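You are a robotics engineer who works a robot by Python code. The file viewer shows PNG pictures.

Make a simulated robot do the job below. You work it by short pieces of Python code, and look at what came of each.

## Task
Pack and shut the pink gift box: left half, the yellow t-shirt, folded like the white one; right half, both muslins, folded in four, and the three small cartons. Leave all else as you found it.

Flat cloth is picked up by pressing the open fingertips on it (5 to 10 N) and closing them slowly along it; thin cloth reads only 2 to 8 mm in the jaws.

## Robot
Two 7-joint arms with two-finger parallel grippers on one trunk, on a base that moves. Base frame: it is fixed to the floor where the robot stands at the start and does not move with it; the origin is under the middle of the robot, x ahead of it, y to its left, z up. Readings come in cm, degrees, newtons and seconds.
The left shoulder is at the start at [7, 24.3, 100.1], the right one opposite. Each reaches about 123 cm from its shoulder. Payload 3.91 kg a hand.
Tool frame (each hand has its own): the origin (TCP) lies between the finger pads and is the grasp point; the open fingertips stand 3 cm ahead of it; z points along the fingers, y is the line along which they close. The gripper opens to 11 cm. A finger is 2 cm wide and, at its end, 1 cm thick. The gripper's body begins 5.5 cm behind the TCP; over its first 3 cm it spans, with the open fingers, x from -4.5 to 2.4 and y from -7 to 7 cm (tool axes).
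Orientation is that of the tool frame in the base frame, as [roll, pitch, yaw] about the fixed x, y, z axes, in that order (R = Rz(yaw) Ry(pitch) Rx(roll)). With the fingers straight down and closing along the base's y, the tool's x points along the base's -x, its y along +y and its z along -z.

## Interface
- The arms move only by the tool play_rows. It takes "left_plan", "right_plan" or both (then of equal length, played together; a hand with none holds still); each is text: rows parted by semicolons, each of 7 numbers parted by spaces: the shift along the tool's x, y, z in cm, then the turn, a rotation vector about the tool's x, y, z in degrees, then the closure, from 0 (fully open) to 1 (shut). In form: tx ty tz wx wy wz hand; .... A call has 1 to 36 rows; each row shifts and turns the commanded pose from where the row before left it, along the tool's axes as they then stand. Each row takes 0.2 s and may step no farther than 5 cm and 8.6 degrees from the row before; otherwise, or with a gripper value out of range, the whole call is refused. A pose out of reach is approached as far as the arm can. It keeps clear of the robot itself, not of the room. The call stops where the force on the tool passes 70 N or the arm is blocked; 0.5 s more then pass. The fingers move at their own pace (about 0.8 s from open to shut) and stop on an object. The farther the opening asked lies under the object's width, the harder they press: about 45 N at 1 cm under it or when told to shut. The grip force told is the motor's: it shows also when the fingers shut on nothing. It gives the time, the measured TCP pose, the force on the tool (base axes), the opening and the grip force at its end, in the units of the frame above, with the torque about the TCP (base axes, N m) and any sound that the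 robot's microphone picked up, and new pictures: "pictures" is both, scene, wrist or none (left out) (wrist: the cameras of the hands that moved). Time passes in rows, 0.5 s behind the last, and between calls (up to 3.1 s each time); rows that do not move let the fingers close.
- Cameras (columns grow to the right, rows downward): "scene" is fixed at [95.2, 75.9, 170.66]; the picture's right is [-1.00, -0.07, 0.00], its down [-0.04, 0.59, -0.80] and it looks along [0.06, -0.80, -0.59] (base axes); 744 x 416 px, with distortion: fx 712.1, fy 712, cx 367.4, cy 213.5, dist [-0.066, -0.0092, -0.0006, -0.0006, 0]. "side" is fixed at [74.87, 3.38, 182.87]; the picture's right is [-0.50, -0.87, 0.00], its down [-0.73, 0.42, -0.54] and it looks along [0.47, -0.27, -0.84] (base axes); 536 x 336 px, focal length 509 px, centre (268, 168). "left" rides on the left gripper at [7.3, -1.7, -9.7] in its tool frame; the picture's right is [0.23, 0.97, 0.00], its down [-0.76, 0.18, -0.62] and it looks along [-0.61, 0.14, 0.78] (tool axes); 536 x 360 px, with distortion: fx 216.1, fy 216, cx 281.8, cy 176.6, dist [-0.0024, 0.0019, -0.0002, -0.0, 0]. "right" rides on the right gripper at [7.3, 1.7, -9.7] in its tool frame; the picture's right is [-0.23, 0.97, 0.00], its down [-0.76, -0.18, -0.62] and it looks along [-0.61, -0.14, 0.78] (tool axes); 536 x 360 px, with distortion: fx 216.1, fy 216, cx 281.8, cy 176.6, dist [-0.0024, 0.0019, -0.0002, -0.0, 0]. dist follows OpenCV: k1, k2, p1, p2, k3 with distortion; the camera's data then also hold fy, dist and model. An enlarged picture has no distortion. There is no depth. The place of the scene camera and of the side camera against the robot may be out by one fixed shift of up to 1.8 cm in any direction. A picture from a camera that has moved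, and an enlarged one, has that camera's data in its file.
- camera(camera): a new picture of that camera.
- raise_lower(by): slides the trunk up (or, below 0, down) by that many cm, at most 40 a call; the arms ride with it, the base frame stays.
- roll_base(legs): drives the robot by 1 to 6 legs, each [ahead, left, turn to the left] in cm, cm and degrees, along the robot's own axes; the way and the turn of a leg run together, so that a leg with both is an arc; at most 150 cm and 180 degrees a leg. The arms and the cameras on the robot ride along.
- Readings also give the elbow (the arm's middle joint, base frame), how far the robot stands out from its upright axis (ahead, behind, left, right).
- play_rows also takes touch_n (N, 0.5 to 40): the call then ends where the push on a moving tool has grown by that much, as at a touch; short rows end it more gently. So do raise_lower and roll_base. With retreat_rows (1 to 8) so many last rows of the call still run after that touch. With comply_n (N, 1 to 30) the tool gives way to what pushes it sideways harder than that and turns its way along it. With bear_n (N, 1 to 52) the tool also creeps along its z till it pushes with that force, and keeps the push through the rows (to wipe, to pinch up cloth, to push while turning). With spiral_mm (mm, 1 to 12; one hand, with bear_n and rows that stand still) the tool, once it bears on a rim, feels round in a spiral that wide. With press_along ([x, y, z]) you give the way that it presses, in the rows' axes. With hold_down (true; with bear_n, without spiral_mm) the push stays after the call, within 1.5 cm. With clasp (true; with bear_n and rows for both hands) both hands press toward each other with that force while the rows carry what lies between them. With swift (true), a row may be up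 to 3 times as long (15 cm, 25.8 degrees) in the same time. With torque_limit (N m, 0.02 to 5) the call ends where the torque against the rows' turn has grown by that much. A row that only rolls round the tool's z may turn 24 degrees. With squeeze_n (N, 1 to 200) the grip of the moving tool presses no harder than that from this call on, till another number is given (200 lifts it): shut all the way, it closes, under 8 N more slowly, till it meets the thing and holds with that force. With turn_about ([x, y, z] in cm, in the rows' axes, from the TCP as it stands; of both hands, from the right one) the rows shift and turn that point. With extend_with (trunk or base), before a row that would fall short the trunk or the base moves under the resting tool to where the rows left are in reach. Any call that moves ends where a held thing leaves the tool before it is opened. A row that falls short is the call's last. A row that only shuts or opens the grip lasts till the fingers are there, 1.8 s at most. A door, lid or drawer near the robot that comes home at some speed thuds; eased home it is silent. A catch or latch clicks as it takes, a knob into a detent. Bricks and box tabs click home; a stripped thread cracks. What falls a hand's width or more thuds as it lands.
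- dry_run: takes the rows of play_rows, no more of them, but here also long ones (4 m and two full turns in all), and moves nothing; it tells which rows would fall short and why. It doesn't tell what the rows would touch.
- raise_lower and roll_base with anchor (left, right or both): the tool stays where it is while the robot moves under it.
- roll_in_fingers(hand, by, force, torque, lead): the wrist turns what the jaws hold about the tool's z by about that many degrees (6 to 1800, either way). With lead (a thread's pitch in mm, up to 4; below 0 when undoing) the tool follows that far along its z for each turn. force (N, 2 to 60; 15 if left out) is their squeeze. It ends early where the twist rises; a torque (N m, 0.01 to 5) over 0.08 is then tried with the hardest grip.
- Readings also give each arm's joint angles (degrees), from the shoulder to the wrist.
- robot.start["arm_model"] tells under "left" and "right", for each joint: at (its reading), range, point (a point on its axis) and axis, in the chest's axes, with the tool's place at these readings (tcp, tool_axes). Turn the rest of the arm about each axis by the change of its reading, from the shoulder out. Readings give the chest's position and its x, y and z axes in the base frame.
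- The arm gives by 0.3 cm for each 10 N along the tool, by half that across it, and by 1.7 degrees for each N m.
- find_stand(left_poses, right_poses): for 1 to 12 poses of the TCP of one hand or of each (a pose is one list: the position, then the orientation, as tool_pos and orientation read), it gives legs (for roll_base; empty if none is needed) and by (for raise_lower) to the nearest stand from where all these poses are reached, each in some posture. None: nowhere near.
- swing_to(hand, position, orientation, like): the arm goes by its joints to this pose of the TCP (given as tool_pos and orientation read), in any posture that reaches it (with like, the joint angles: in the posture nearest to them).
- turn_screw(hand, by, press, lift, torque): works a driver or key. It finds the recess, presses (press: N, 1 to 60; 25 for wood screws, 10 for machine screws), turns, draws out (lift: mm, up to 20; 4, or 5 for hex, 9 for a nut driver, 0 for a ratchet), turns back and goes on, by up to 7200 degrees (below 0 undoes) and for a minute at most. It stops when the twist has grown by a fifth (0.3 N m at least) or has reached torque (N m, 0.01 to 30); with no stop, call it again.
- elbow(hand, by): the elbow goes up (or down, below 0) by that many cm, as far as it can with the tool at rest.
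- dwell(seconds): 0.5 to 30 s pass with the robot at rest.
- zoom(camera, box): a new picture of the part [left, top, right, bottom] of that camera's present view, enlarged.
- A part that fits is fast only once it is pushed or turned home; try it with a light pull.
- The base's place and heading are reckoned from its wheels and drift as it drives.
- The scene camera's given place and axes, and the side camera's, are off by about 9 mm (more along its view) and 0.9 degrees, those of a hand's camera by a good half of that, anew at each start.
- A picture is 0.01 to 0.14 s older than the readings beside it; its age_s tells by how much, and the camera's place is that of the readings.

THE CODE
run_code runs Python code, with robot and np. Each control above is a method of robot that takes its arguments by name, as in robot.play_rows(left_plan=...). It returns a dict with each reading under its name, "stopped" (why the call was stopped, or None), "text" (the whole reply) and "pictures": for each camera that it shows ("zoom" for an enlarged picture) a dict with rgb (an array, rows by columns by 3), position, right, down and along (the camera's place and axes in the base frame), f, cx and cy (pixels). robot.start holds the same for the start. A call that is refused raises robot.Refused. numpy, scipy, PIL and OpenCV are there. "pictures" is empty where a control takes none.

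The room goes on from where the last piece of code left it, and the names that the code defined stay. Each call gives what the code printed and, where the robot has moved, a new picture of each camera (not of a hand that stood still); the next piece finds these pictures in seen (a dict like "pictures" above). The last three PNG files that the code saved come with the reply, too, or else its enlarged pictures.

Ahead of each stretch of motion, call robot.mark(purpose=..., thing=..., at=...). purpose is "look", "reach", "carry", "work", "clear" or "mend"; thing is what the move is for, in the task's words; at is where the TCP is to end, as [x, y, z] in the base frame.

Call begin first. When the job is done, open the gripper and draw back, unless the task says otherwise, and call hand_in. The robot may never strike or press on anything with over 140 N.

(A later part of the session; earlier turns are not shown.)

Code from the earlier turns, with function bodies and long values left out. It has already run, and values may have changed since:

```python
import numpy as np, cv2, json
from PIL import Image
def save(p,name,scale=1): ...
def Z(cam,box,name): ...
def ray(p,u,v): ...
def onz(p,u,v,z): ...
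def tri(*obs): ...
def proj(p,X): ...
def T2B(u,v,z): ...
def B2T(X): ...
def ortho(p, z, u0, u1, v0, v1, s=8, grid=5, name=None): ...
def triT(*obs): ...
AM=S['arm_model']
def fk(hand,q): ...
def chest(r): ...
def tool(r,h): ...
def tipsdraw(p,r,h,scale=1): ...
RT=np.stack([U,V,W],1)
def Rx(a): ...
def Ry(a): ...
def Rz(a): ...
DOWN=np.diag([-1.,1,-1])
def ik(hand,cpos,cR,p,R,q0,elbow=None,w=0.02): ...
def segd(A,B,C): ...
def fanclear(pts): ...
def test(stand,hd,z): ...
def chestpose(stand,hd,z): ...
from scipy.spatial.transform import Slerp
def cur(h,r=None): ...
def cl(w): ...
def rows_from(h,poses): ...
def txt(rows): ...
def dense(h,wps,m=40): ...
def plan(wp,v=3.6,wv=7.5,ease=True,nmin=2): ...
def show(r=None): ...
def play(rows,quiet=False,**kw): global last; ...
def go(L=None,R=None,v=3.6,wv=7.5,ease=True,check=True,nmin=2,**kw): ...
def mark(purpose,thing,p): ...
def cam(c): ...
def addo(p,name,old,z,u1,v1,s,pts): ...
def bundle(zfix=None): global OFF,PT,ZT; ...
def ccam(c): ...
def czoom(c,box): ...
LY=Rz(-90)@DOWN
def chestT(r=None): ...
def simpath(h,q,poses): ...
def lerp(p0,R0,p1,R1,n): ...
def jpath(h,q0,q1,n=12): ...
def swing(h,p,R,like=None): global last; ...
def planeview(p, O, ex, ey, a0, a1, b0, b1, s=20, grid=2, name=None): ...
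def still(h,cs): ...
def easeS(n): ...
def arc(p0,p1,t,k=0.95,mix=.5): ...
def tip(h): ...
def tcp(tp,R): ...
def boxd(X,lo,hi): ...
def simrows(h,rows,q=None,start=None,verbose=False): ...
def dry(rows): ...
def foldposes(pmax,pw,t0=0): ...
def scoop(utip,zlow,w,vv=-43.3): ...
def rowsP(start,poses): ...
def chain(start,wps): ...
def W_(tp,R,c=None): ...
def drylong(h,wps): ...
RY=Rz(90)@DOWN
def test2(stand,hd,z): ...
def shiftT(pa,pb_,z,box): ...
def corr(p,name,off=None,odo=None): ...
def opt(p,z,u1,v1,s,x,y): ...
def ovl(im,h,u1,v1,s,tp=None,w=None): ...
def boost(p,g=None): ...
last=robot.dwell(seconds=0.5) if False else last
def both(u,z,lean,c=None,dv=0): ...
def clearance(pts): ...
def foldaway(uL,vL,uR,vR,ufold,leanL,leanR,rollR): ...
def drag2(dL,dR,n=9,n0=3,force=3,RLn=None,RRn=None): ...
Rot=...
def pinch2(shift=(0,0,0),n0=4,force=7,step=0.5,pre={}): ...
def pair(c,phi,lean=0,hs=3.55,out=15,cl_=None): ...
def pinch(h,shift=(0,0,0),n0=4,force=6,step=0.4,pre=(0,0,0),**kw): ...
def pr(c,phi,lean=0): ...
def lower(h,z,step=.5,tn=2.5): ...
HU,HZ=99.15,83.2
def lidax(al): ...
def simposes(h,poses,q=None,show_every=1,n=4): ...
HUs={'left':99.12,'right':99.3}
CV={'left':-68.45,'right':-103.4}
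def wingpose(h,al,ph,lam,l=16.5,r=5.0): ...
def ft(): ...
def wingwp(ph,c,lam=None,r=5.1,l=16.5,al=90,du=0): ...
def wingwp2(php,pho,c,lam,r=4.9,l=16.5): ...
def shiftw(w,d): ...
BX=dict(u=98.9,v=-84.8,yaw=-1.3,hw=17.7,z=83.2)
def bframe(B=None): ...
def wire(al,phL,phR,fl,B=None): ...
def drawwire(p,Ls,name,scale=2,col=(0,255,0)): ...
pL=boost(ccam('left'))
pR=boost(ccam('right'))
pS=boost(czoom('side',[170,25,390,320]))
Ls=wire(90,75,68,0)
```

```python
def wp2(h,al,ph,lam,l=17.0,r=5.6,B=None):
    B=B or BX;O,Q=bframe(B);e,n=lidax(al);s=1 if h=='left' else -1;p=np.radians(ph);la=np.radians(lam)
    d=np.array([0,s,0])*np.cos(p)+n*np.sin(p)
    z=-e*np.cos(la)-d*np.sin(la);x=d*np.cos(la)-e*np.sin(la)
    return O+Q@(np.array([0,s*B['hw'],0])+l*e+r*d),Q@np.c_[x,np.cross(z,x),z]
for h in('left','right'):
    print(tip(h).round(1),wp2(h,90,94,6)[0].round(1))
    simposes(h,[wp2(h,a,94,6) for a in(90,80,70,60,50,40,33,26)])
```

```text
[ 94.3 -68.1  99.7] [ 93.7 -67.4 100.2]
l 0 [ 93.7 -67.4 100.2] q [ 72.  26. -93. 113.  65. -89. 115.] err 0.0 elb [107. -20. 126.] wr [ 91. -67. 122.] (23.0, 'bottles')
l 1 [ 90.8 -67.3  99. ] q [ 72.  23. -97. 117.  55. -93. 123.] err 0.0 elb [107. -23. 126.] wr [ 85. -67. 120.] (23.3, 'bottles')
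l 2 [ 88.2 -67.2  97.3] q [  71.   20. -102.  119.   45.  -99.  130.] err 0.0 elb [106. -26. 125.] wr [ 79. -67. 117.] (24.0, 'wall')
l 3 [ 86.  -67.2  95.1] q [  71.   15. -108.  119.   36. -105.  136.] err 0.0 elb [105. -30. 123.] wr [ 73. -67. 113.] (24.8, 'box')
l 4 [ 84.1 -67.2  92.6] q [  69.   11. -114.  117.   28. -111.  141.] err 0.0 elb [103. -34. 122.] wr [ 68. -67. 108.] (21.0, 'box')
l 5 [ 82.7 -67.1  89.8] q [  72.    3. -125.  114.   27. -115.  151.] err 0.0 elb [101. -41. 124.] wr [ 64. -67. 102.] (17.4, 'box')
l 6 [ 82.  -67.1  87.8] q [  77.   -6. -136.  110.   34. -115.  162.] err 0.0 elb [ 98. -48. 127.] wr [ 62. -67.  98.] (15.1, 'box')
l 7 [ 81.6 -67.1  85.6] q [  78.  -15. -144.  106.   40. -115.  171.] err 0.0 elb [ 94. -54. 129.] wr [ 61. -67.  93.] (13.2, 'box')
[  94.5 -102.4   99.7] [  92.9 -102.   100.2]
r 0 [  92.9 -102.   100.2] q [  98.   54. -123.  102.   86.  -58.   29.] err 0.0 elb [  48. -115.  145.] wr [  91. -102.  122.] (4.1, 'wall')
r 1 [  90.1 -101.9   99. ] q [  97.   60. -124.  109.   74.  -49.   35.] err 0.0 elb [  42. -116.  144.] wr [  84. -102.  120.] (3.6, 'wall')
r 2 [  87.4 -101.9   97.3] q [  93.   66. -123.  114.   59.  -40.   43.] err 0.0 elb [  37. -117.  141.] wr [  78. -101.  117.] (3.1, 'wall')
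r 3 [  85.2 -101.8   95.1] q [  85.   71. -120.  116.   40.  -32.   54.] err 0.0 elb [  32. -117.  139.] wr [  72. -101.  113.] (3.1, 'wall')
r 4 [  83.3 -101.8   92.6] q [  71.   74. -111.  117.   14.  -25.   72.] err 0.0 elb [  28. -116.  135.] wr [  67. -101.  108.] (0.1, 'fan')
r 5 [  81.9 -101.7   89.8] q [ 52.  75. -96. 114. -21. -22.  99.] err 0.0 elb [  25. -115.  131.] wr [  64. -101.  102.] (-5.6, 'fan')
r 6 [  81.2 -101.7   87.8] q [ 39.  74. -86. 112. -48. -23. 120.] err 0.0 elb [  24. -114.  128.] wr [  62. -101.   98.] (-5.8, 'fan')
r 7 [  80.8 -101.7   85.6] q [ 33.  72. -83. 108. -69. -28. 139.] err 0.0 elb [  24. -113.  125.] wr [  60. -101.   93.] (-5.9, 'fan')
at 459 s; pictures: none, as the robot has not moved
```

```python
cp,cR=chestT()
print(np.array(AM['right']['range']).round(),np.array(AM['left']['range']).round())
def manifold(h,tp,R,q0,angs=range(-90,91,15),pr=True):
    p=tcp(tp,R);q,e,pts=ik(h,cp,cR,p,R,np.array(q0,float));S=pts[1];Wc=pts[5];ax=(Wc-S)/np.linalg.norm(Wc-S)
    c=S+ax*((pts[3]-S)@ax);rad=np.linalg.norm(pts[3]-c);up=np.array([0,0,1.])-ax*ax[2];up/=np.linalg.norm(up);sd=np.cross(ax,up)
    a0=np.degrees(np.arctan2((pts[3]-c)@sd,(pts[3]-c)@up));res={}
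    for seq in([a for a in angs if a>=a0],[a for a in angs if a<a0][::-1]):
        qq=q.copy()
        for a in seq:
            E=c+rad*(up*np.cos(np.radians(a))+sd*np.sin(np.radians(a)))
            qq,e,pp=ik(h,cp,cR,p,R,qq,elbow=E,w=.05);res[a]=(qq.copy(),e,pp)
    if pr:
        print(h,'a0',round(a0))
        for a in sorted(res): qq,e,pp=res[a];print('  ',a,qq.round(),round(e,2),pp[3].round(),clearance(pp))
    return res
qR=np.array(last['right_joint angles'])
for al in(90,60,26):
    print('al',al);r=manifold('right',*wp2('right',al,94,6),qR,range(-45,76,15));qR=r[0][0]
```

```text
[[ -66.  170.]
 [ -23.  147.]
 [-147.  147.]
 [   2.  144.]
 [-164.  164.]
 [-115.  115.]
 [-172.  172.]] [[ -66.  170.]
 [ -23.  147.]
 [-147.  147.]
 [   2.  144.]
 [-164.  164.]
 [-115.  115.]
 [-172.  172.]]
al 90
right a0 69
   -45 [ 113.   44. -147.  102.   97.  -43.   29.] 0.17 [  54. -112.  155.] (8.5, 'wall')
   -30 [ 113.   44. -147.  102.   97.  -43.   29.] 0.15 [  54. -112.  155.] (8.5, 'wall')
   -15 [ 113.   44. -147.  102.   97.  -43.   29.] 0.12 [  54. -112.  155.] (8.4, 'wall')
   0 [ 113.   44. -147.  102.   97.  -43.   29.] 0.1 [  54. -112.  155.] (8.4, 'wall')
   15 [ 113.   44. -147.  102.   97.  -43.   29.] 0.07 [  54. -112.  155.] (8.4, 'wall')
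   30 [ 113.   44. -147.  102.   97.  -43.   29.] 0.04 [  54. -112.  155.] (8.4, 'wall')
   45 [ 113.   44. -147.  102.   97.  -43.   29.] 0.01 [  54. -112.  155.] (8.4, 'wall')
   60 [ 106.   50. -135.  102.   90.  -51.   30.] 0.0 [  51. -114.  150.] (6.0, 'wall')
   75 [  90.   56. -112.  102.   82.  -63.   29.] 0.0 [  46. -116.  141.] (4.3, 'wall')
al 60
right a0 66
   -45 [ 106.   63. -147.  116.   28.  -25.   76.] 0.2 [  39. -117.  147.] (3.4, 'wall')
   -30 [ 106.   63. -147.  116.   28.  -25.   76.] 0.19 [  39. -117.  147.] (3.4, 'wall')
   -15 [ 106.   63. -147.  116.   28.  -25.   75.] 0.17 [  39. -117.  147.] (3.4, 'wall')
   0 [ 106.   63. -147.  116.   28.  -25.   75.] 0.14 [  39. -117.  147.] (3.4, 'wall')
   15 [ 106.   63. -147.  116.   28.  -25.   75.] 0.1 [  39. -117.  146.] (3.4, 'wall')
   30 [ 106.   63. -147.  116.   28.  -25.   75.] 0.06 [  38. -117.  146.] (3.4, 'wall')
   45 [ 106.   63. -147.  116.   28.  -25.   75.] 0.03 [  38. -117.  146.] (3.4, 'wall')
   60 [ 102.   66. -141.  116.   32.  -26.   68.] 0.0 [  37. -117.  144.] (3.1, 'wall')
   75 [  73.   73. -105.  116.   43.  -35.   48.] 0.0 [  30. -116.  135.] (3.0, 'fan')
al 26
right a0 43
   -45 [  83.   62. -147.  108.  -65.  -49.  153.] 0.16 [  39. -116.  136.] (-1.0, 'fan')
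   -30 [  83.   62. -147.  108.  -65.  -49.  153.] 0.14 [  39. -116.  136.] (-1.0, 'fan')
   -15 [  83.   62. -147.  108.  -65.  -49.  153.] 0.11 [  39. -116.  136.] (-1.0, 'fan')
   0 [  83.   62. -147.  108.  -65.  -49.  153.] 0.08 [  39. -116.  136.] (-1.1, 'fan')
   15 [  83.   62. -147.  108.  -65.  -49.  153.] 0.05 [  39. -116.  136.] (-1.1, 'fan')
   30 [  83.   62. -147.  108.  -66.  -49.  153.] 0.02 [  39. -116.  136.] (-1.1, 'fan')
   45 [  79.   65. -141.  108.  -66.  -46.  151.] 0.0 [  37. -116.  135.] (-2.6, 'fan')
   60 [  53.   71. -108.  108.  -69.  -34.  144.] 0.0 [  28. -115.  129.] (-5.8, 'fan')
   75 [ 17.  70. -64. 108. -69. -22. 134.] 0.0 [  21. -111.  122.] (-5.9, 'fan')
at 459 s; pictures: none, as the robot has not moved
```

```python
print(last['text'][:1500])
print(RY.round(),LY.round(),DOWN.round())
def guide(al,ph=94,l=15,r=5.3,tilt=28,lean=0):
    O,Q=bframe();e,n=lidax(al);p=np.radians(ph);d=np.array([0,-1,0])*np.cos(p)+n*np.sin(p)
    R=Q@Ry(-lean)@Rx(tilt)@RY
    c=O+Q@(np.array([0,-BX['hw'],0])+l*e+r*d+np.array([0,-.15,0]))
    return c+R[:,0]*1.0,R
t0=tip('right');R0=cur('right')[1]
seq=[(t0+[-1.5,0,4.5],R0),(guide(90)[0]+[0,-3,6],guide(90)[1])]+[guide(a) for a in(90,70,50,40,30)]
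for be in(45,55,65):
    print('beta',be)
    Rf=Ry(-(90-be))@RY
    seq2=seq+[((82,-105,100),Rx(15)@Ry(-15)@RY),((77,-85,102),Rf),((74,-85,86),Rf),((77,-85,81),Rf),((79,-85,88),Rf)]
    simposes('right',seq2)
```

```text
t: 458.7
left_tool_pos: [114.96, -10.48, 102.45]
left_orientation: [-179.9, 22.0, -144.0]
left_ft_force: [0.1, -0.1, 0.2]
left_mean force: [0.05, 0.11, 0.4]
left_wrist_torque: [0.03, 0.01, -0.01]
left_width: 5.55
left_gripper_force: 0.3
left_joint angles: [74.1, 22.7, -98.4, 115.4, 51.8, -96.0, 125.0]
left_elbow: [103.5, 35.0, 127.6]
right_tool_pos: [132.76, -39.64, 102.45]
right_orientation: [179.6, 22.1, -153.9]
right_ft_force: [-0.1, -0.4, 0.1]
right_mean force: [-0.2, -0.66, 0.13]
right_wrist_torque: [0.01, -0.03, 0.01]
right_width: 5.49
right_gripper_force: 0.3
right_joint angles: [96.3, 58.9, -122.4, 107.7, 69.2, -44.4, 38.2]
right_elbow: [96.8, -77.1, 143.6]
left joints allow a turn about the tool's z of: [320.0, -70.0]
right joints allow a turn about the tool's z of: [140.0, -210.0]
trunk travel left (down, up): [-86.6, 7.4]
robot x, y, heading: [52.41, -12.57, 5.9]
stands out: [80.0, 27.0, 49.0, 79.0]
chest position: [53.46, -12.76, 142.13]
chest axes: [[0.9944, 0.1055, -0.0096], [-0.1055, 0.9944, 0.0029], [0.0099, -0.0019, 0.9999]]
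[[-0. -1.  0.]
 [-1.  0.  0.]
 [ 0.  0. -1.]] [[-0.  1.  0.]
 [ 1.  0.  0.]
 [ 0.  0. -1.]] [[-1.  0.  0.]
 [ 0.  1.  0.]
 [ 0.  0. -1.]]
beta 45
r 0 [  93.  -102.4  104.2] q [  99.   61. -122.  110.   73.  -47.   36.] err 0.0 elb [  41. -116.  145.] wr [  85. -102.  125.] (3.5, 'wall')
r 1 [  93.2 -106.   103.7] q [  88.   57. -108.   86.  120.  -70.  -95.] err 0.0 elb [  46. -116.  140.] wr [  93. -116.  123.] (3.4, 'wall')
r 2 [  93.2 -103.    97.7] q [  84.   55. -109.   86.  119.  -65.  -95.] err 0.0 elb [  47. -115.  138.] wr [  93. -113.  117.] (4.4, 'wall')
r 3 [  88.4 -102.9   95. ] q [  83.   59. -110.   90.  117.  -62.  -95.] err 0.0 elb [  44. -116.  137.] wr [  88. -113.  114.] (4.0, 'wall')
r 4 [  84.8 -102.8   90.8] q [  80.   61. -112.   92.  116.  -59.  -97.] err 0.0 elb [  42. -116.  136.] wr [  85. -113.  110.] (3.9, 'wall')
r 5 [  83.6 -102.8   88.3] q [  78.   61. -112.   91.  116.  -57.  -98.] err 0.0 elb [  41. -116.  135.] wr [  83. -113.  108.] (3.9, 'wall')
r 6 [  82.9 -102.8   85.7] q [  76.   60. -112.   90.  116.  -56.  -99.] err 0.0 elb [  42. -116.  134.] wr [  83. -113.  105.] (4.0, 'wall')
r 7 [  82 -105  100] q [  87.   73. -111.  108.   95.  -50.  -83.] err 0.0 elb [  31. -117.  140.] wr [  76. -110.  121.] (3.2, 'wall')
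r 8 [ 77 -85 102] q [  69.   76. -107.  140.   13.  -46.  -20.] err 0.0 elb [  26. -116.  135.] wr [ 61. -85. 118.] (1.7, 'fan')
r 9 [ 74 -85  86] q [  53.   70. -108.  128.  -12.  -41.   -5.] err 0.0 elb [  29. -115.  129.] wr [ 58. -85. 102.] (-5.7, 'fan')
r 10 [ 77 -85  81] q [  51.   65. -108.  121.  -14.  -40.   -3.] err 0.0 elb [  32. -114.  125.] wr [ 61. -85.  97.] (-5.9, 'fan')
r 11 [ 79 -85  88] q [  58.   67. -108.  127.   -4.  -42.   -9.] err 0.0 elb [  32. -115.  129.] wr [ 63. -85. 104.] (-5.8, 'fan')
beta 55
r 0 [  93.  -102.4  104.2] q [  99.   61. -122.  110.   73.  -47.   36.] err 0.0 elb [  41. -116.  145.] wr [  85. -102.  125.] (3.5, 'wall')
r 1 [  93.2 -106.   103.7] q [  88.   57. -108.   86.  120.  -70.  -95.] err 0.0 elb [  46. -116.  140.] wr [  93. -116.  123.] (3.4, 'wall')
r 2 [  93.2 -103.    97.7] q [  84.   55. -109.   86.  119.  -65.  -95.] err 0.0 elb [  47. -115.  138.] wr [  93. -113.  117.] (4.4, 'wall')
r 3 [  88.4 -102.9   95. ] q [  83.   59. -110.   90.  117.  -62.  -95.] err 0.0 elb [  44. -116.  137.] wr [  88. -113.  114.] (4.0, 'wall')
r 4 [  84.8 -102.8   90.8] q [  80.   61. -112.   92.  116.  -59.  -97.] err 0.0 elb [  42. -116.  136.] wr [  85. -113.  110.] (3.9, 'wall')
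r 5 [  83.6 -102.8   88.3] q [  78.   61. -112.   91.  116.  -57.  -98.] err 0.0 elb [  41. -116.  135.] wr [  83. -113.  108.] (3.9, 'wall')
r 6 [  82.9 -102.8   85.7] q [  76.   60. -112.   90.  116.  -56.  -99.] err 0.0 elb [  42. -116.  134.] wr [  83. -113.  105.] (4.0, 'wall')
r 7 [  82 -105  100] q [  87.   73. -111.  108.   95.  -50.  -83.] err 0.0 elb [  31. -117.  140.] wr [  76. -110.  121.] (3.2, 'wall')
r 8 [ 77 -85 102] q [  76.   74. -109.  139.   30.  -51.  -29.] err 0.0 elb [  29. -116.  137.] wr [ 64. -85. 120.] (3.4, 'wall')
r 9 [ 74 -85  86] q [  61.   69. -112.  129.    8.  -44.  -17.] err 0.0 elb [  31. -115.  130.] wr [ 61. -85. 104.] (-3.9, 'fan')
r 10 [ 77 -85  81] q [  58.   64. -112.  122.    6.  -42.  -14.] err 0.0 elb [  35. -115.  127.] wr [ 64. -85.  99.] (-4.3, 'fan')
r 11 [ 79 -85  88] q [  65.   66. -111.  127.   15.  -45.  -20.] err 0.0 elb [  35. -116.  130.] wr [ 66. -85. 106.] (-3.4, 'fan')
beta 65
r 0 [  93.  -102.4  104.2] q [  99.   61. -122.  110.   73.  -47.   36.] err 0.0 elb [  41. -116.  145.] wr [  85. -102.  125.] (3.5, 'wall')
r 1 [  93.2 -106.   103.7] q [  88.   57. -108.   86.  120.  -70.  -95.] err 0.0 elb [  46. -116.  140.] wr [  93. -116.  123.] (3.4, 'wall')
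r 2 [  93.2 -103.    97.7] q [  84.   55. -109.   86.  119.  -65.  -95.] err 0.0 elb [  47. -115.  138.] wr [  93. -113.  117.] (4.4, 'wall')
r 3 [  88.4 -102.9   95. ] q [  83.   59. -110.   90.  117.  -62.  -95.] err 0.0 elb [  44. -116.  137.] wr [  88. -113.  114.] (4.0, 'wall')
r 4 [  84.8 -102.8   90.8] q [  80.   61. -112.   92.  116.  -59.  -97.] err 0.0 elb [  42. -116.  136.] wr [  85. -113.  110.] (3.9, 'wall')
r 5 [  83.6 -102.8   88.3] q [  78.   61. -112.   91.  116.  -57.  -98.] err 0.0 elb [  41. -116.  135.] wr [  83. -113.  108.] (3.9, 'wall')
r 6 [  82.9 -102.8   85.7] q [  76.   60. -112.   90.  116.  -56.  -99.] err 0.0 elb [  42. -116.  134.] wr [  83. -113.  105.] (4.0, 'wall')
r 7 [  82 -105  100] q [  87.   73. -111.  108.   95.  -50.  -83.] err 0.0 elb [  31. -117.  140.] wr [  76. -110.  121.] (3.2, 'wall')
r 8 [ 77 -85 102] q [  82.   71. -111.  138.   45.  -57.  -35.] err 0.0 elb [  32. -117.  138.] wr [ 68. -85. 122.] (3.3, 'wall')
r 9 [ 74 -85  86] q [  67.   66. -115.  128.   25.  -48.  -26.] err 0.0 elb [  34. -116.  131.] wr [ 65. -85. 106.] (-0.7, 'fan')
r 10 [ 77 -85  81] q [  65.   61. -115.  122.   23.  -46.  -24.] err 0.0 elb [  38. -115.  128.] wr [ 68. -85. 101.] (-0.9, 'fan')
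r 11 [ 79 -85  88] q [  71.   63. -114.  126.   31.  -49.  -28.] err 0.0 elb [  38. -116.  132.] wr [ 70. -85. 108.] (-0.0, 'fan')
at 459 s; pictures: none, as the robot has not moved
```

```python
def panels(al,phL,phR,fl,B=None):
    B=B or BX;O,Q=bframe(B);e,n=lidax(al);y=np.array([0,1.,0]);hw=B['hw'];P={}
    g=lambda a0,a1,b0,b1,st=.5:np.stack(np.meshgrid(np.linspace(a0,a1,int((a1-a0)/st)+1),np.linspace(b0,b1,int((b1-b0)/st)+1)),-1).reshape(-1,2)
    G=g(0,22,-hw,hw);P['lid']=G[:,:1]*e+G[:,1:]*y
    f=e*np.cos(np.radians(fl))+n*np.sin(np.radians(fl));G=g(0,7.2,-hw+.6,hw-.6);P['flap']=22*e+G[:,:1]*f+G[:,1:]*y
    for nm,s,ph in(('wingL',1,phL),('wingR',-1,phR)):
        p=np.radians(ph);d=s*y*np.cos(p)+n*np.sin(p);G=g(0,22,0,6.9,.3);G=G[(G[:,0]<22-G[:,1]*.35)&(G[:,0]>G[:,1]*1.1)]
        P[nm]=s*hw*y+G[:,:1]*e+G[:,1:]*d
    G=g(-22.5,0,-7,0);Gf=g(-18.9,18.9,-7,0)
    P['walls']=np.vstack([np.c_[G[:,0],np.full(len(G),s),G[:,1]] for s in(18.9,18.15,-18.15,-18.9)]+[np.c_[np.full(len(Gf),s),Gf[:,0],Gf[:,1]] for s in(0,-22.5)])
    return {k:v@Q.T+O for k,v in P.items()}
def handboxes(h,w):
    cy=-1.7 if h=='left' else 1.7;a=w/2
    return {'f+':[((-1,a,1),(1,a+1,3)),((-1,a,-5.5),(1,a+2,1))],'f-':[((-1,-a-1,1),(1,-a,3)),((-1,-a-2,-5.5),(1,-a,1))],
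            'body':[((-2.4,-7,-8.5),(2.4,7,-5.5)),((-4.5,-4.5,-16),(4.5,4.5,-9.5)),((-4.5,-1.7,-12),(0,1.7,-5.5)),((4.8,cy-2.5,-12.5),(9.8,cy+2.5,-7.5))]}
def hclear(h,p,R,w,P,skip=()):
    out={}
    for k,X in P.items():
        Y=(X-p)@R
        for nm,bs in handboxes(h,w).items():
            if (nm,k) in skip: continue
            d=min(np.linalg.norm(np.maximum(np.maximum(np.array(lo)-Y,Y-np.array(hi)),0),axis=1).min() for lo,hi in bs)
            out[nm+'/'+k]=round(float(d),1)
    return out
def rowposes(h,rows,start=None):
    p,R=start or cur(h);out=[]
    for r in rows:
        p=p+R@r[:3];R=R@Rot.from_rotvec(np.radians(r[3:6])).as_matrix();out.append((p,R,11*(1-r[6])))
    return out
def chk(h,rows,Pf,thr=1.5,skip=(),start=None):
    for i,(p,R,w) in enumerate(rowposes(h,rows,start)):
        o=hclear(h,p,R,w,Pf(i) if callable(Pf) else Pf,skip);o={k:v for k,v in o.items() if v<thr}
        if o: print(h[0],i,(p+3*R[:,2]).round(1),round(w,1),o)
def guide(al,ph=96,l=15,r=5.3,tilt=33,lean=0,out=0):
    O,Q=bframe();e,n=lidax(al);p=np.radians(ph);d=np.array([0,-1,0])*np.cos(p)+n*np.sin(p)
    R=Q@Ry(-lean)@Rx(tilt)@RY
    c=O+Q@(np.array([0,-BX['hw'],0])+l*e+r*d+np.array([0,-.15-out,0]))
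    return c+R[:,0]*1.0,R
t0=tip('right');R0=cur('right')[1];tl0=tip('left');RL0=cur('left')[1]
gp,gR=guide(90);Rm=Slerp([0,1],Rot.from_matrix([R0,gR]))
LAM=3;wl,wR=wp2('left',90,94,LAM,l=17.2,r=5.7)
Lw=[W_(tl0*.6+wl*.4,Slerp([0,1],Rot.from_matrix([RL0,wR]))(.4).as_matrix(),cl(5.5)),W_(wl,wR,cl(4.5)),W_(wl,wR,cl(3)),W_(wl,wR,cl(1.5)),W_(wl,wR,1)]
Rw=[W_(t0-5.8*R0[:,2]+[0,-.3,0],Rm(.06).as_matrix(),cl(5.5)),W_((91.5,-107,105.3),Rm(.45).as_matrix(),cl(3)),W_((92.3,-108,101.5),Rm(.85).as_matrix(),1),W_(gp+[0,-3.3,.3],gR,1),W_(gp,gR,1)]
rows=plan({'left':Lw,'right':Rw},v=2.2,wv=7)
print(len(rows['left']));P0=panels(90,80,72,0)
chk('left',rows['left'],P0,skip=(('f+','wingL'),('f-','wingL')));chk('right',rows['right'],P0)
print(dry(rows))
```

```text
19
r 0 [  94.1 -102.4  100.6] 5.5 {'f-/wingR': 0.6}
r 1 [  93.4 -102.4  102.5] 5.5 {'f-/wingR': 0.7}
r 15 [  93.1 -106.8   98.5] 0.0 {'f+/wingR': 1.4}
r 16 [  93.2 -105.3   97.8] 0.0 {'f+/wingR': 0.1, 'f-/wingR': 0.4}
r 17 [  93.2 -103.7   97.7] 0.0 {'f+/wingR': 0.0, 'f-/wingR': 0.0}
r 18 [  93.2 -102.8   97.7] 0.0 {'f+/wingR': 0.0, 'f-/wingR': 0.0}
19 rows: every row is in reach
left clear (22.6, 'bottles') err 0.0 end q [ 71.  27. -92. 112.  68. -88. 114.] elb [107. -20. 126.]
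right clear (2.4, 'wall') err 0.0 end q [  82.   55. -108.   84.  124.  -67.  -99.] elb [  47. -115.  137.]
True
at 459 s; pictures: scene, side
```

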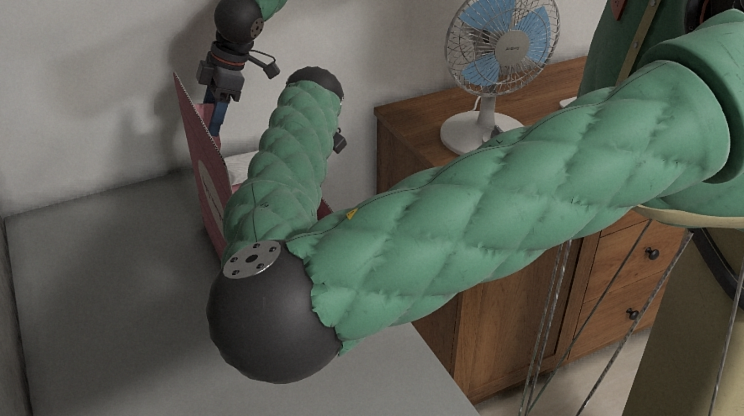

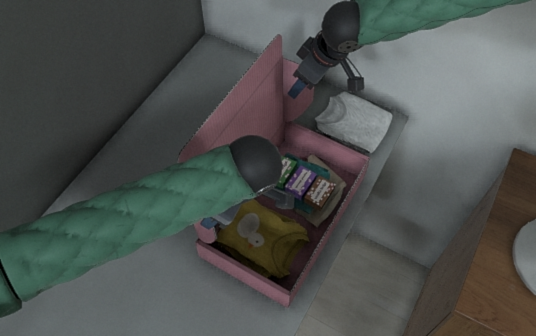

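```python
def asrows(h,poses,c=1): return rows_from(h,[(tcp(t,R),R,c) for t,R in poses])
als=[90,80,70,60,50,45,40,36,33,30,27]
rr={'left':asrows('left',[wp2('left',a,94,LAM,l=17.2,r=5.7) for a in als]),'right':asrows('right',[guide(a,tilt=31) for a in als])}
print(robot.dry_run(left_plan=txt(rr['left']),right_plan=txt(rr['right']))['text'])
simposes('left',[wp2('left',a,94,LAM,l=17.2,r=5.7) for a in als],show_every=2)
simposes('right',[guide(a,tilt=31) for a in als],show_every=2)
chk('left',rr['left'],lambda i:panels(als[i],94,96,0),skip=(('f+','wingL'),('f-','wingL')),thr=2)
chk('right',rr['right'],lambda i:panels(als[i],94,96,0),skip=(('f+','wingR'),('f-','wingR')),thr=2)
```

```text
every row is in reach
l 0 [ 93.6 -67.4 100.4] q [ 71.  27. -92. 112.  68. -88. 114.] err 0.0 elb [107. -20. 126.] wr [ 92. -67. 122.] (22.5, 'bottles')
l 2 [ 88.1 -67.2  97.4] q [  71.   21. -101.  119.   47.  -97.  129.] err 0.0 elb [106. -25. 125.] wr [ 79. -67. 118.] (24.0, 'wall')
l 4 [ 83.9 -67.2  92.7] q [  69.   12. -113.  118.   29. -110.  140.] err 0.0 elb [103. -33. 122.] wr [ 69. -67. 109.] (21.6, 'box')
l 6 [ 82.5 -67.1  89.9] q [  69.    6. -121.  114.   24. -115.  146.] err 0.0 elb [101. -37. 121.] wr [ 65. -67. 103.] (17.9, 'box')
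l 8 [ 81.8 -67.1  87.8] q [  74.   -3. -132.  111.   30. -115.  158.] err 0.0 elb [ 99. -45. 125.] wr [ 63. -67.  99.] (15.6, 'box')
l 10 [ 81.4 -67.1  85.9] q [  77.  -10. -140.  107.   36. -115.  166.] err 0.0 elb [ 96. -51. 127.] wr [ 61. -67.  95.] (13.9, 'box')
r 0 [  93.2 -102.8   97.7] q [  82.   55. -106.   85.  121.  -66.  -97.] err 0.0 elb [  47. -115.  136.] wr [  93. -114.  117.] (3.7, 'wall')
r 2 [  88.4 -102.7   95. ] q [  80.   59. -108.   89.  120.  -64.  -97.] err 0.0 elb [  43. -116.  136.] wr [  88. -114.  114.] (4.1, 'wall')
r 4 [  84.8 -102.6   90.8] q [  78.   61. -109.   90.  119.  -61.  -99.] err 0.0 elb [  41. -116.  135.] wr [  85. -114.  110.] (4.0, 'wall')
r 6 [  83.6 -102.6   88.3] q [  76.   61. -109.   90.  118.  -59. -101.] err 0.0 elb [  41. -116.  134.] wr [  83. -114.  107.] (4.0, 'wall')
r 8 [  83.  -102.6   86.4] q [  74.   61. -110.   89.  118.  -58. -102.] err 0.0 elb [  41. -116.  133.] wr [  83. -114.  105.] (4.2, 'wall')
r 10 [  82.7 -102.6   84.8] q [  73.   60. -110.   88.  119.  -57. -103.] err 0.0 elb [  41. -116.  132.] wr [  82. -114.  104.] (4.3, 'wall')
l 0 [ 93.6 -67.4 100.4] 0.0 {'body/flap': 1.5}
l 1 [ 90.7 -67.3  99.2] 0.0 {'body/flap': 1.5}
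l 2 [ 88.1 -67.2  97.4] 0.0 {'body/flap': 1.5}
l 3 [ 85.8 -67.2  95.3] 0.0 {'body/flap': 1.5}
l 4 [ 83.9 -67.2  92.7] 0.0 {'body/flap': 1.5}
l 5 [ 83.1 -67.1  91.3] 0.0 {'body/flap': 1.5}
l 6 [ 82.5 -67.1  89.9] 0.0 {'body/flap': 1.5}
l 7 [ 82.  -67.1  88.7] 0.0 {'body/flap': 1.5}
l 8 [ 81.8 -67.1  87.8] 0.0 {'body/flap': 1.5}
l 9 [ 81.6 -67.1  86.9] 0.0 {'body/flap': 1.5}
l 10 [ 81.4 -67.1  85.9] 0.0 {'body/flap': 1.5, 'f+/walls': 1.8}
r 2 [  88.4 -102.7   95. ] 0.0 {'body/lid': 1.5, 'body/flap': 1.7, 'body/wingR': 1.6}
r 3 [  86.4 -102.7   93. ] 0.0 {'body/lid': 1.0, 'body/flap': 1.6, 'body/wingR': 1.2}
r 4 [  84.8 -102.6   90.8] 0.0 {'body/lid': 1.0, 'body/flap': 1.6, 'body/wingR': 1.1}
r 5 [  84.2 -102.6   89.6] 0.0 {'body/lid': 1.1, 'body/flap': 1.6, 'body/wingR': 1.2}
r 6 [  83.6 -102.6   88.3] 0.0 {'body/lid': 1.2, 'body/flap': 1.7, 'body/wingR': 1.2}
r 7 [  83.3 -102.6   87.2] 0.0 {'body/lid': 1.5, 'body/flap': 1.9, 'body/wingR': 1.5}
r 8 [  83.  -102.6   86.4] 0.0 {'body/lid': 1.7, 'body/wingR': 1.7}
r 9 [  82.9 -102.6   85.6] 0.0 {'f+/walls': 1.9, 'f-/walls': 1.9}
r 10 [  82.7 -102.6   84.8] 0.0 {'f+/walls': 1.1, 'f-/walls': 1.1}
at 459 s; pictures: scene, side
```

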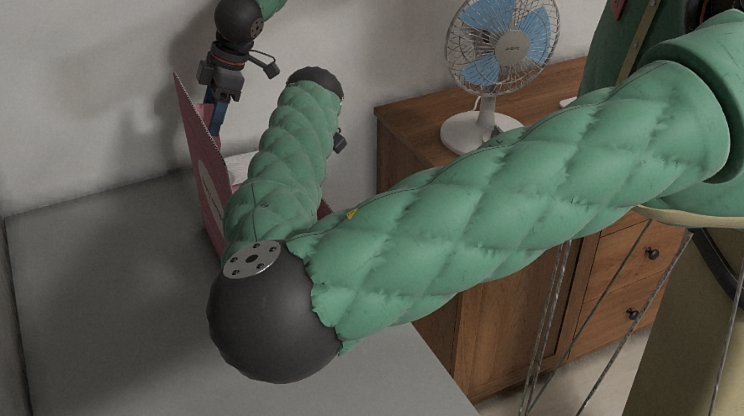

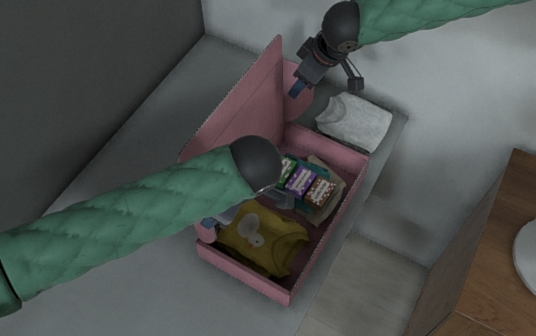

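```python
gp,gR=guide(90,tilt=32);Rm=Slerp([0,1],Rot.from_matrix([R0,gR]))
Rw=[W_(t0-5.8*R0[:,2]+[0,-.3,0],Rm(.06).as_matrix(),cl(5.5)),W_((91.5,-106.5,105.3),Rm(.45).as_matrix(),cl(3)),W_((92.3,-107.6,101.8),Rm(.83).as_matrix(),1),W_(gp+[0,-3.3,.3],Rm(.97).as_matrix(),1),W_(gp,gR,1)]
rows=plan({'left':Lw,'right':Rw},v=2.0,wv=7)
n=len(rows['left']);rows['left'][:,6]=np.interp(np.arange(n),[2,12],[cl(5.5),1]);rows['right'][:,6]=np.interp(np.arange(n),[3,9],[cl(5.5),1])
chk('right',rows['right'],P0,thr=1.2);chk('left',rows['left'],P0,thr=1.2,skip=(('f+','wingL'),('f-','wingL')))
assert dry(rows)
mark('reach','wings of the pink gift box lid',tcp(wl,wR))
play(rows,squeeze_n=28);ft()
pL=boost(ccam('left'));pR=boost(ccam('right'));pS=boost(czoom('side',[170,25,390,320]))
Ls=wire(90,94,96,0)
drawwire(pL,Ls,'a.png');drawwire(pR,Ls,'b.png');drawwire(pS,Ls,'c.png',2.5)
```

```text
r 0 [  94.2 -102.4  100.5] 5.5 {'f-/wingR': 0.6}
r 1 [  93.6 -102.4  102.2] 5.5 {'f-/wingR': 0.7}
r 16 [  93.2 -106.4   98.2] 0.0 {'f+/wingR': 1.1}
r 17 [  93.2 -105.1   97.8] 0.0 {'f+/wingR': 0.0, 'f-/wingR': 0.2}
r 18 [  93.2 -103.7   97.7] 0.0 {'f+/wingR': 0.0, 'f-/wingR': 0.0}
r 19 [  93.2 -102.8   97.7] 0.0 {'f+/wingR': 0.0, 'f-/wingR': 0.0}
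20 rows: every row is in reach
left clear (22.6, 'bottles') err 0.0 end q [ 71.  27. -92. 112.  68. -88. 114.] elb [107. -20. 126.]
right clear (3.1, 'wall') err 0.0 end q [  83.   55. -108.   84.  123.  -66.  -98.] elb [  47. -115.  137.]
left uvz [ 93.46 -67.3  103.37] z [ 0.05  0.01 -1.  ] x [-1.   -0.04 -0.05] F [0.2 0.9 0.2] w 0.24 gf 27.8 elb [107. -19. 126.] q [ 72.  27. -91. 113.  68. -89. 114.]
right uvz [  93.16 -104.46  100.15] z [ 0.01  0.53 -0.85] x [-0.02 -0.85 -0.53] F [-0.5 -1.4  0.3] w 0.0 gf 0.0 elb [  46. -115.  138.] q [  84.   56. -109.   86.  123.  -66.  -97.]
t: 463.3 | left joints allow a turn about the tool's z of: [290.0, -70.0] | right joints allow a turn about the tool's z of: [280.0, -80.0] | stopped: None
left F [0.21 0.93 0.2 ] T [0.043 0.091 0.03 ]
right F [-0.52 -1.44  0.3 ] T [-0.067 -0.053 -0.02 ]
at 463 s; pictures: scene, right, left, side, a.png, b.png, c.png
```

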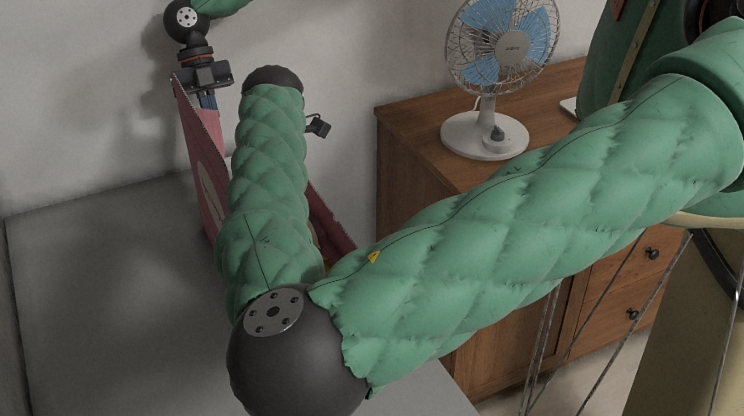

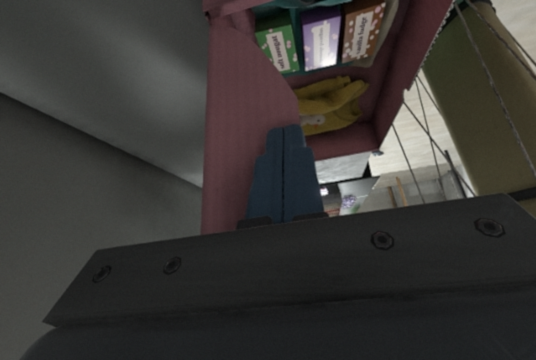

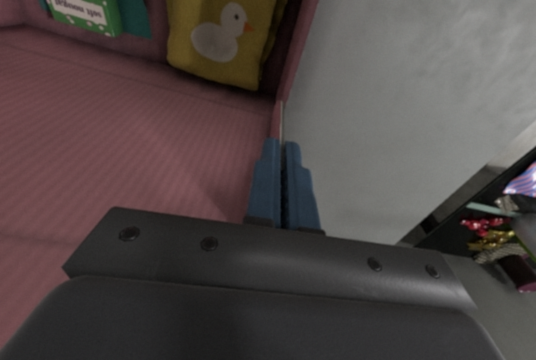

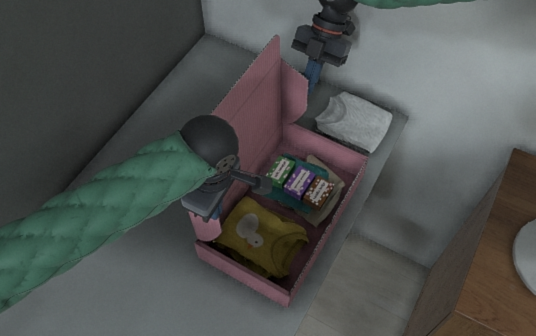

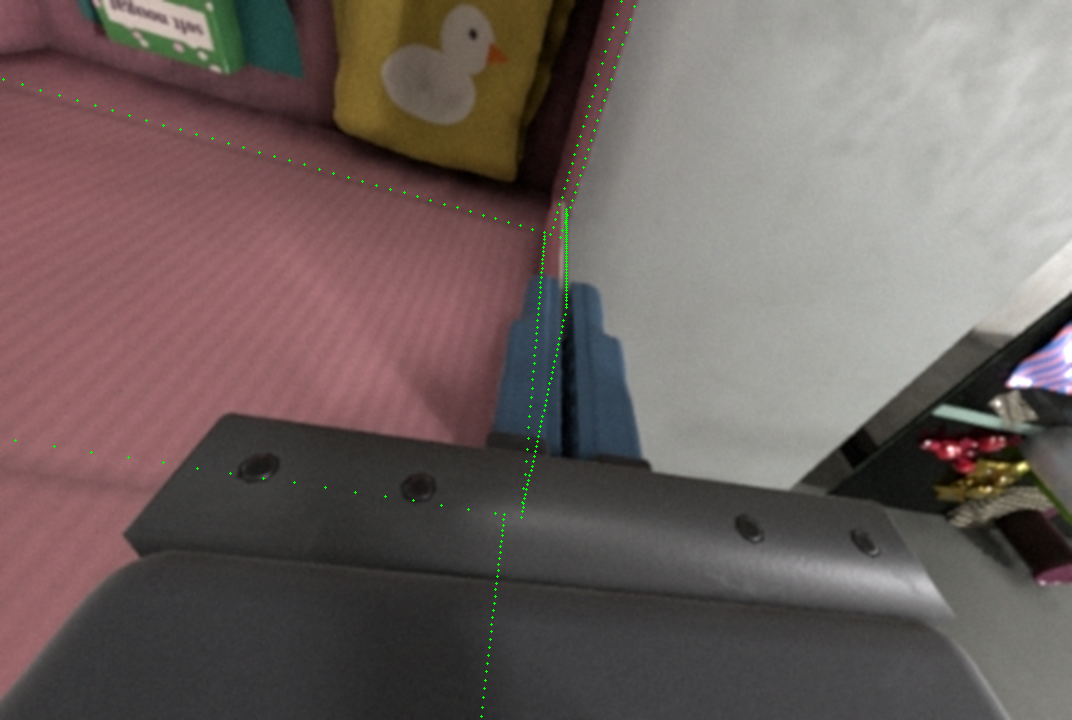

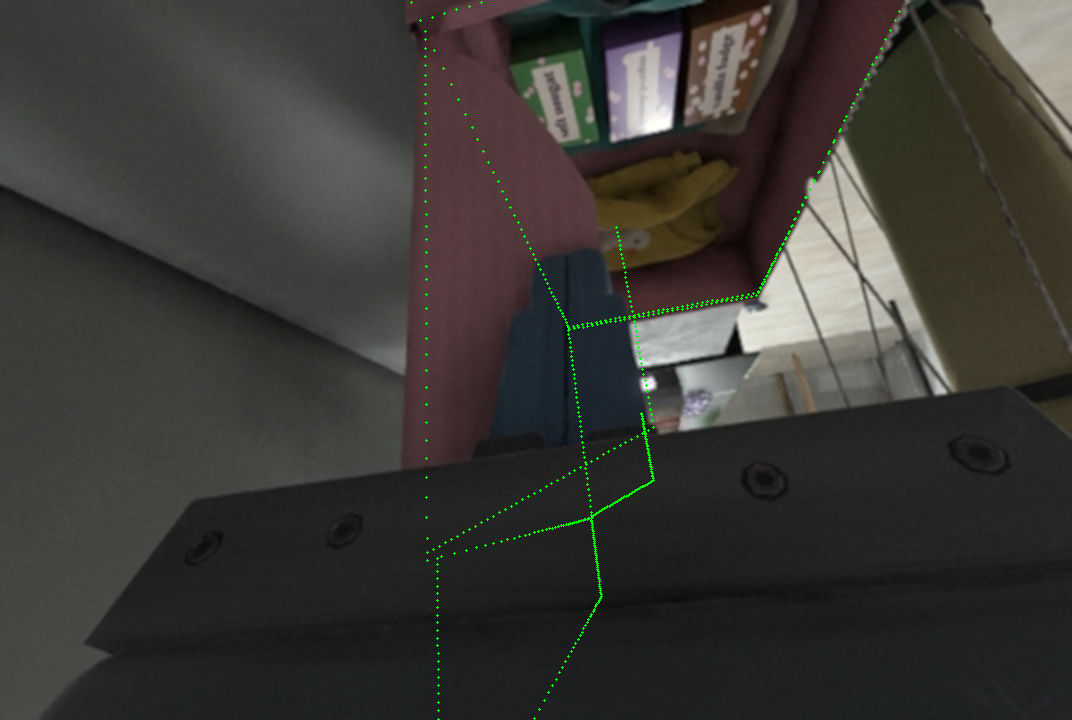

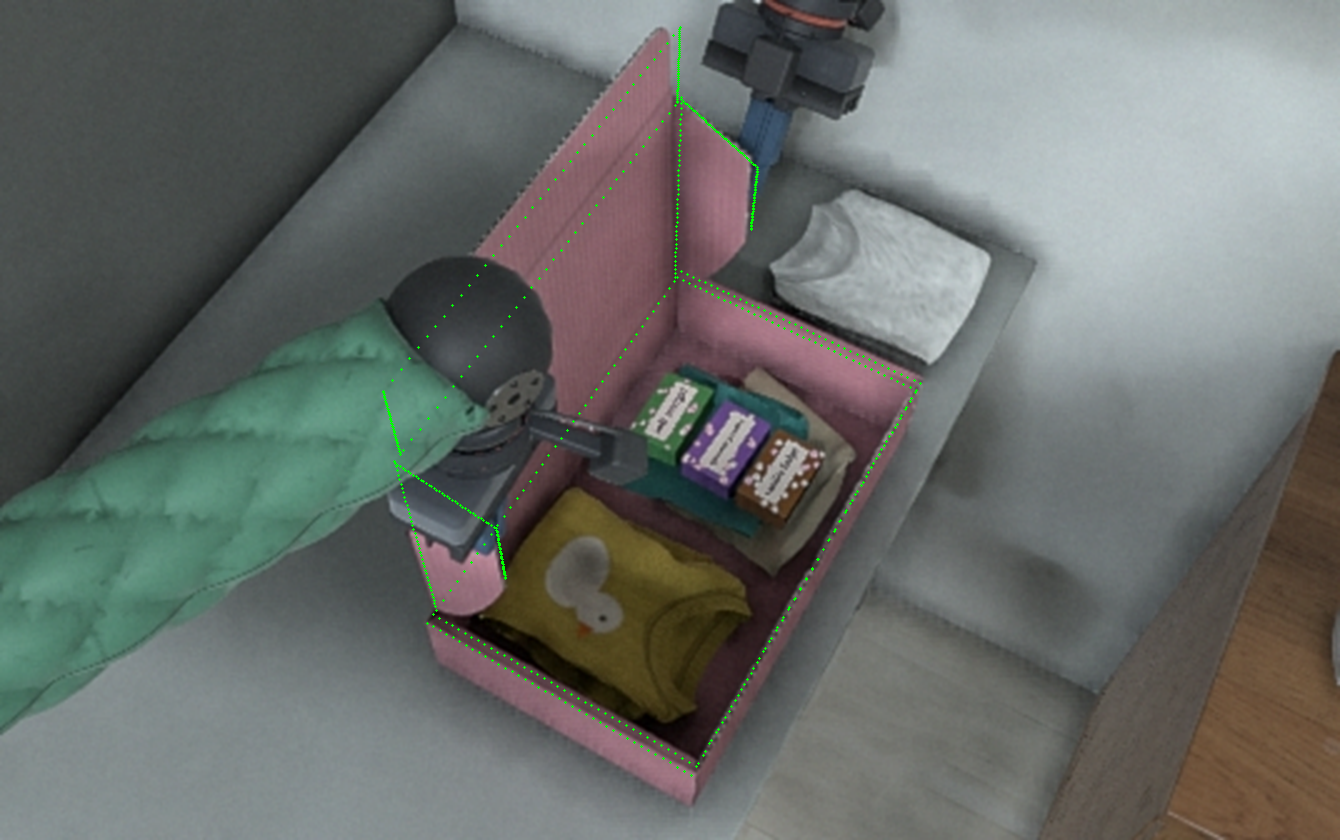

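```python
BX.update(u=99.1,yaw=-0.65)
def about_hinge(p,R,dal):
    O,Q=bframe();M=Q@Ry(-dal)@Q.T   # dal>0 closes
    return O+M@(p-O),M@R
pl0,Rl0=cur('left')
print(about_hinge(pl0,Rl0,30)[0].round(1))
def arc(a0,a1,al_ref=90):
    A=np.linspace(a0,a1,max(2,int(abs(a1-a0)/5))+1)[1:]
    return {'left':[(*about_hinge(pl0,Rl0,al_ref-a),1) for a in A],'right':[W_(*guide(a,tilt=32,ph=96),1) for a in A]}
rows=plan(arc(90,55),v=1.6,wv=3.5);print(len(rows['left']))
assert dry(rows)
mark('work','lid of the pink gift box',about_hinge(pl0,Rl0,35)[0])
play(rows);ft()
def views(al,phL=94,phR=96,fl=0):
    global pL,pR,pS
    pL=boost(ccam('left'));pR=boost(ccam('right'));pS=boost(czoom('side',[170,60,390,330]))
    Ls=wire(al,phL,phR,fl)
    drawwire(pL,Ls,'a.png');drawwire(pR,Ls,'b.png');drawwire(pS,Ls,'c.png',2.5)
views(55)
```

```text
[ 84.2 -67.2  97.7]
12
12 rows: every row is in reach
left clear (22.6, 'bottles') err 0.0 end q [  70.   14. -110.  119.   34. -107.  137.] elb [104. -31. 122.]
right clear (4.0, 'wall') err 0.0 end q [  80.   60. -111.   89.  121.  -61. -101.] elb [  42. -116.  136.]
left uvz [ 83.   -67.22  96.51] z [ 0.63 -0.   -0.78] x [-0.78 -0.05 -0.63] F [1.2 1.5 4.9] w 0.24 gf 27.3 elb [104. -31. 123.] q [  70.   14. -110.  120.   33. -108.  138.]
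right uvz [  85.96 -104.3    94.54] z [ 0.01  0.53 -0.85] x [-0.01 -0.85 -0.53] F [-0.2 -0.8  0.3] w 0.0 gf 0.1 elb [  42. -116.  136.] q [  82.   60. -112.   91.  121.  -61. -100.]
t: 466.2 | left joints allow a turn about the tool's z of: [340.0, -50.0] | right joints allow a turn about the tool's z of: [280.0, -70.0] | stopped: None
left F [1.24 1.47 4.9 ] T [ 0.038 -0.326  0.1  ]
right F [-0.24 -0.79  0.3 ] T [-0.096 -0.024  0.   ]
at 466 s; pictures: scene, right, left, side, a.png, b.png, c.png
```

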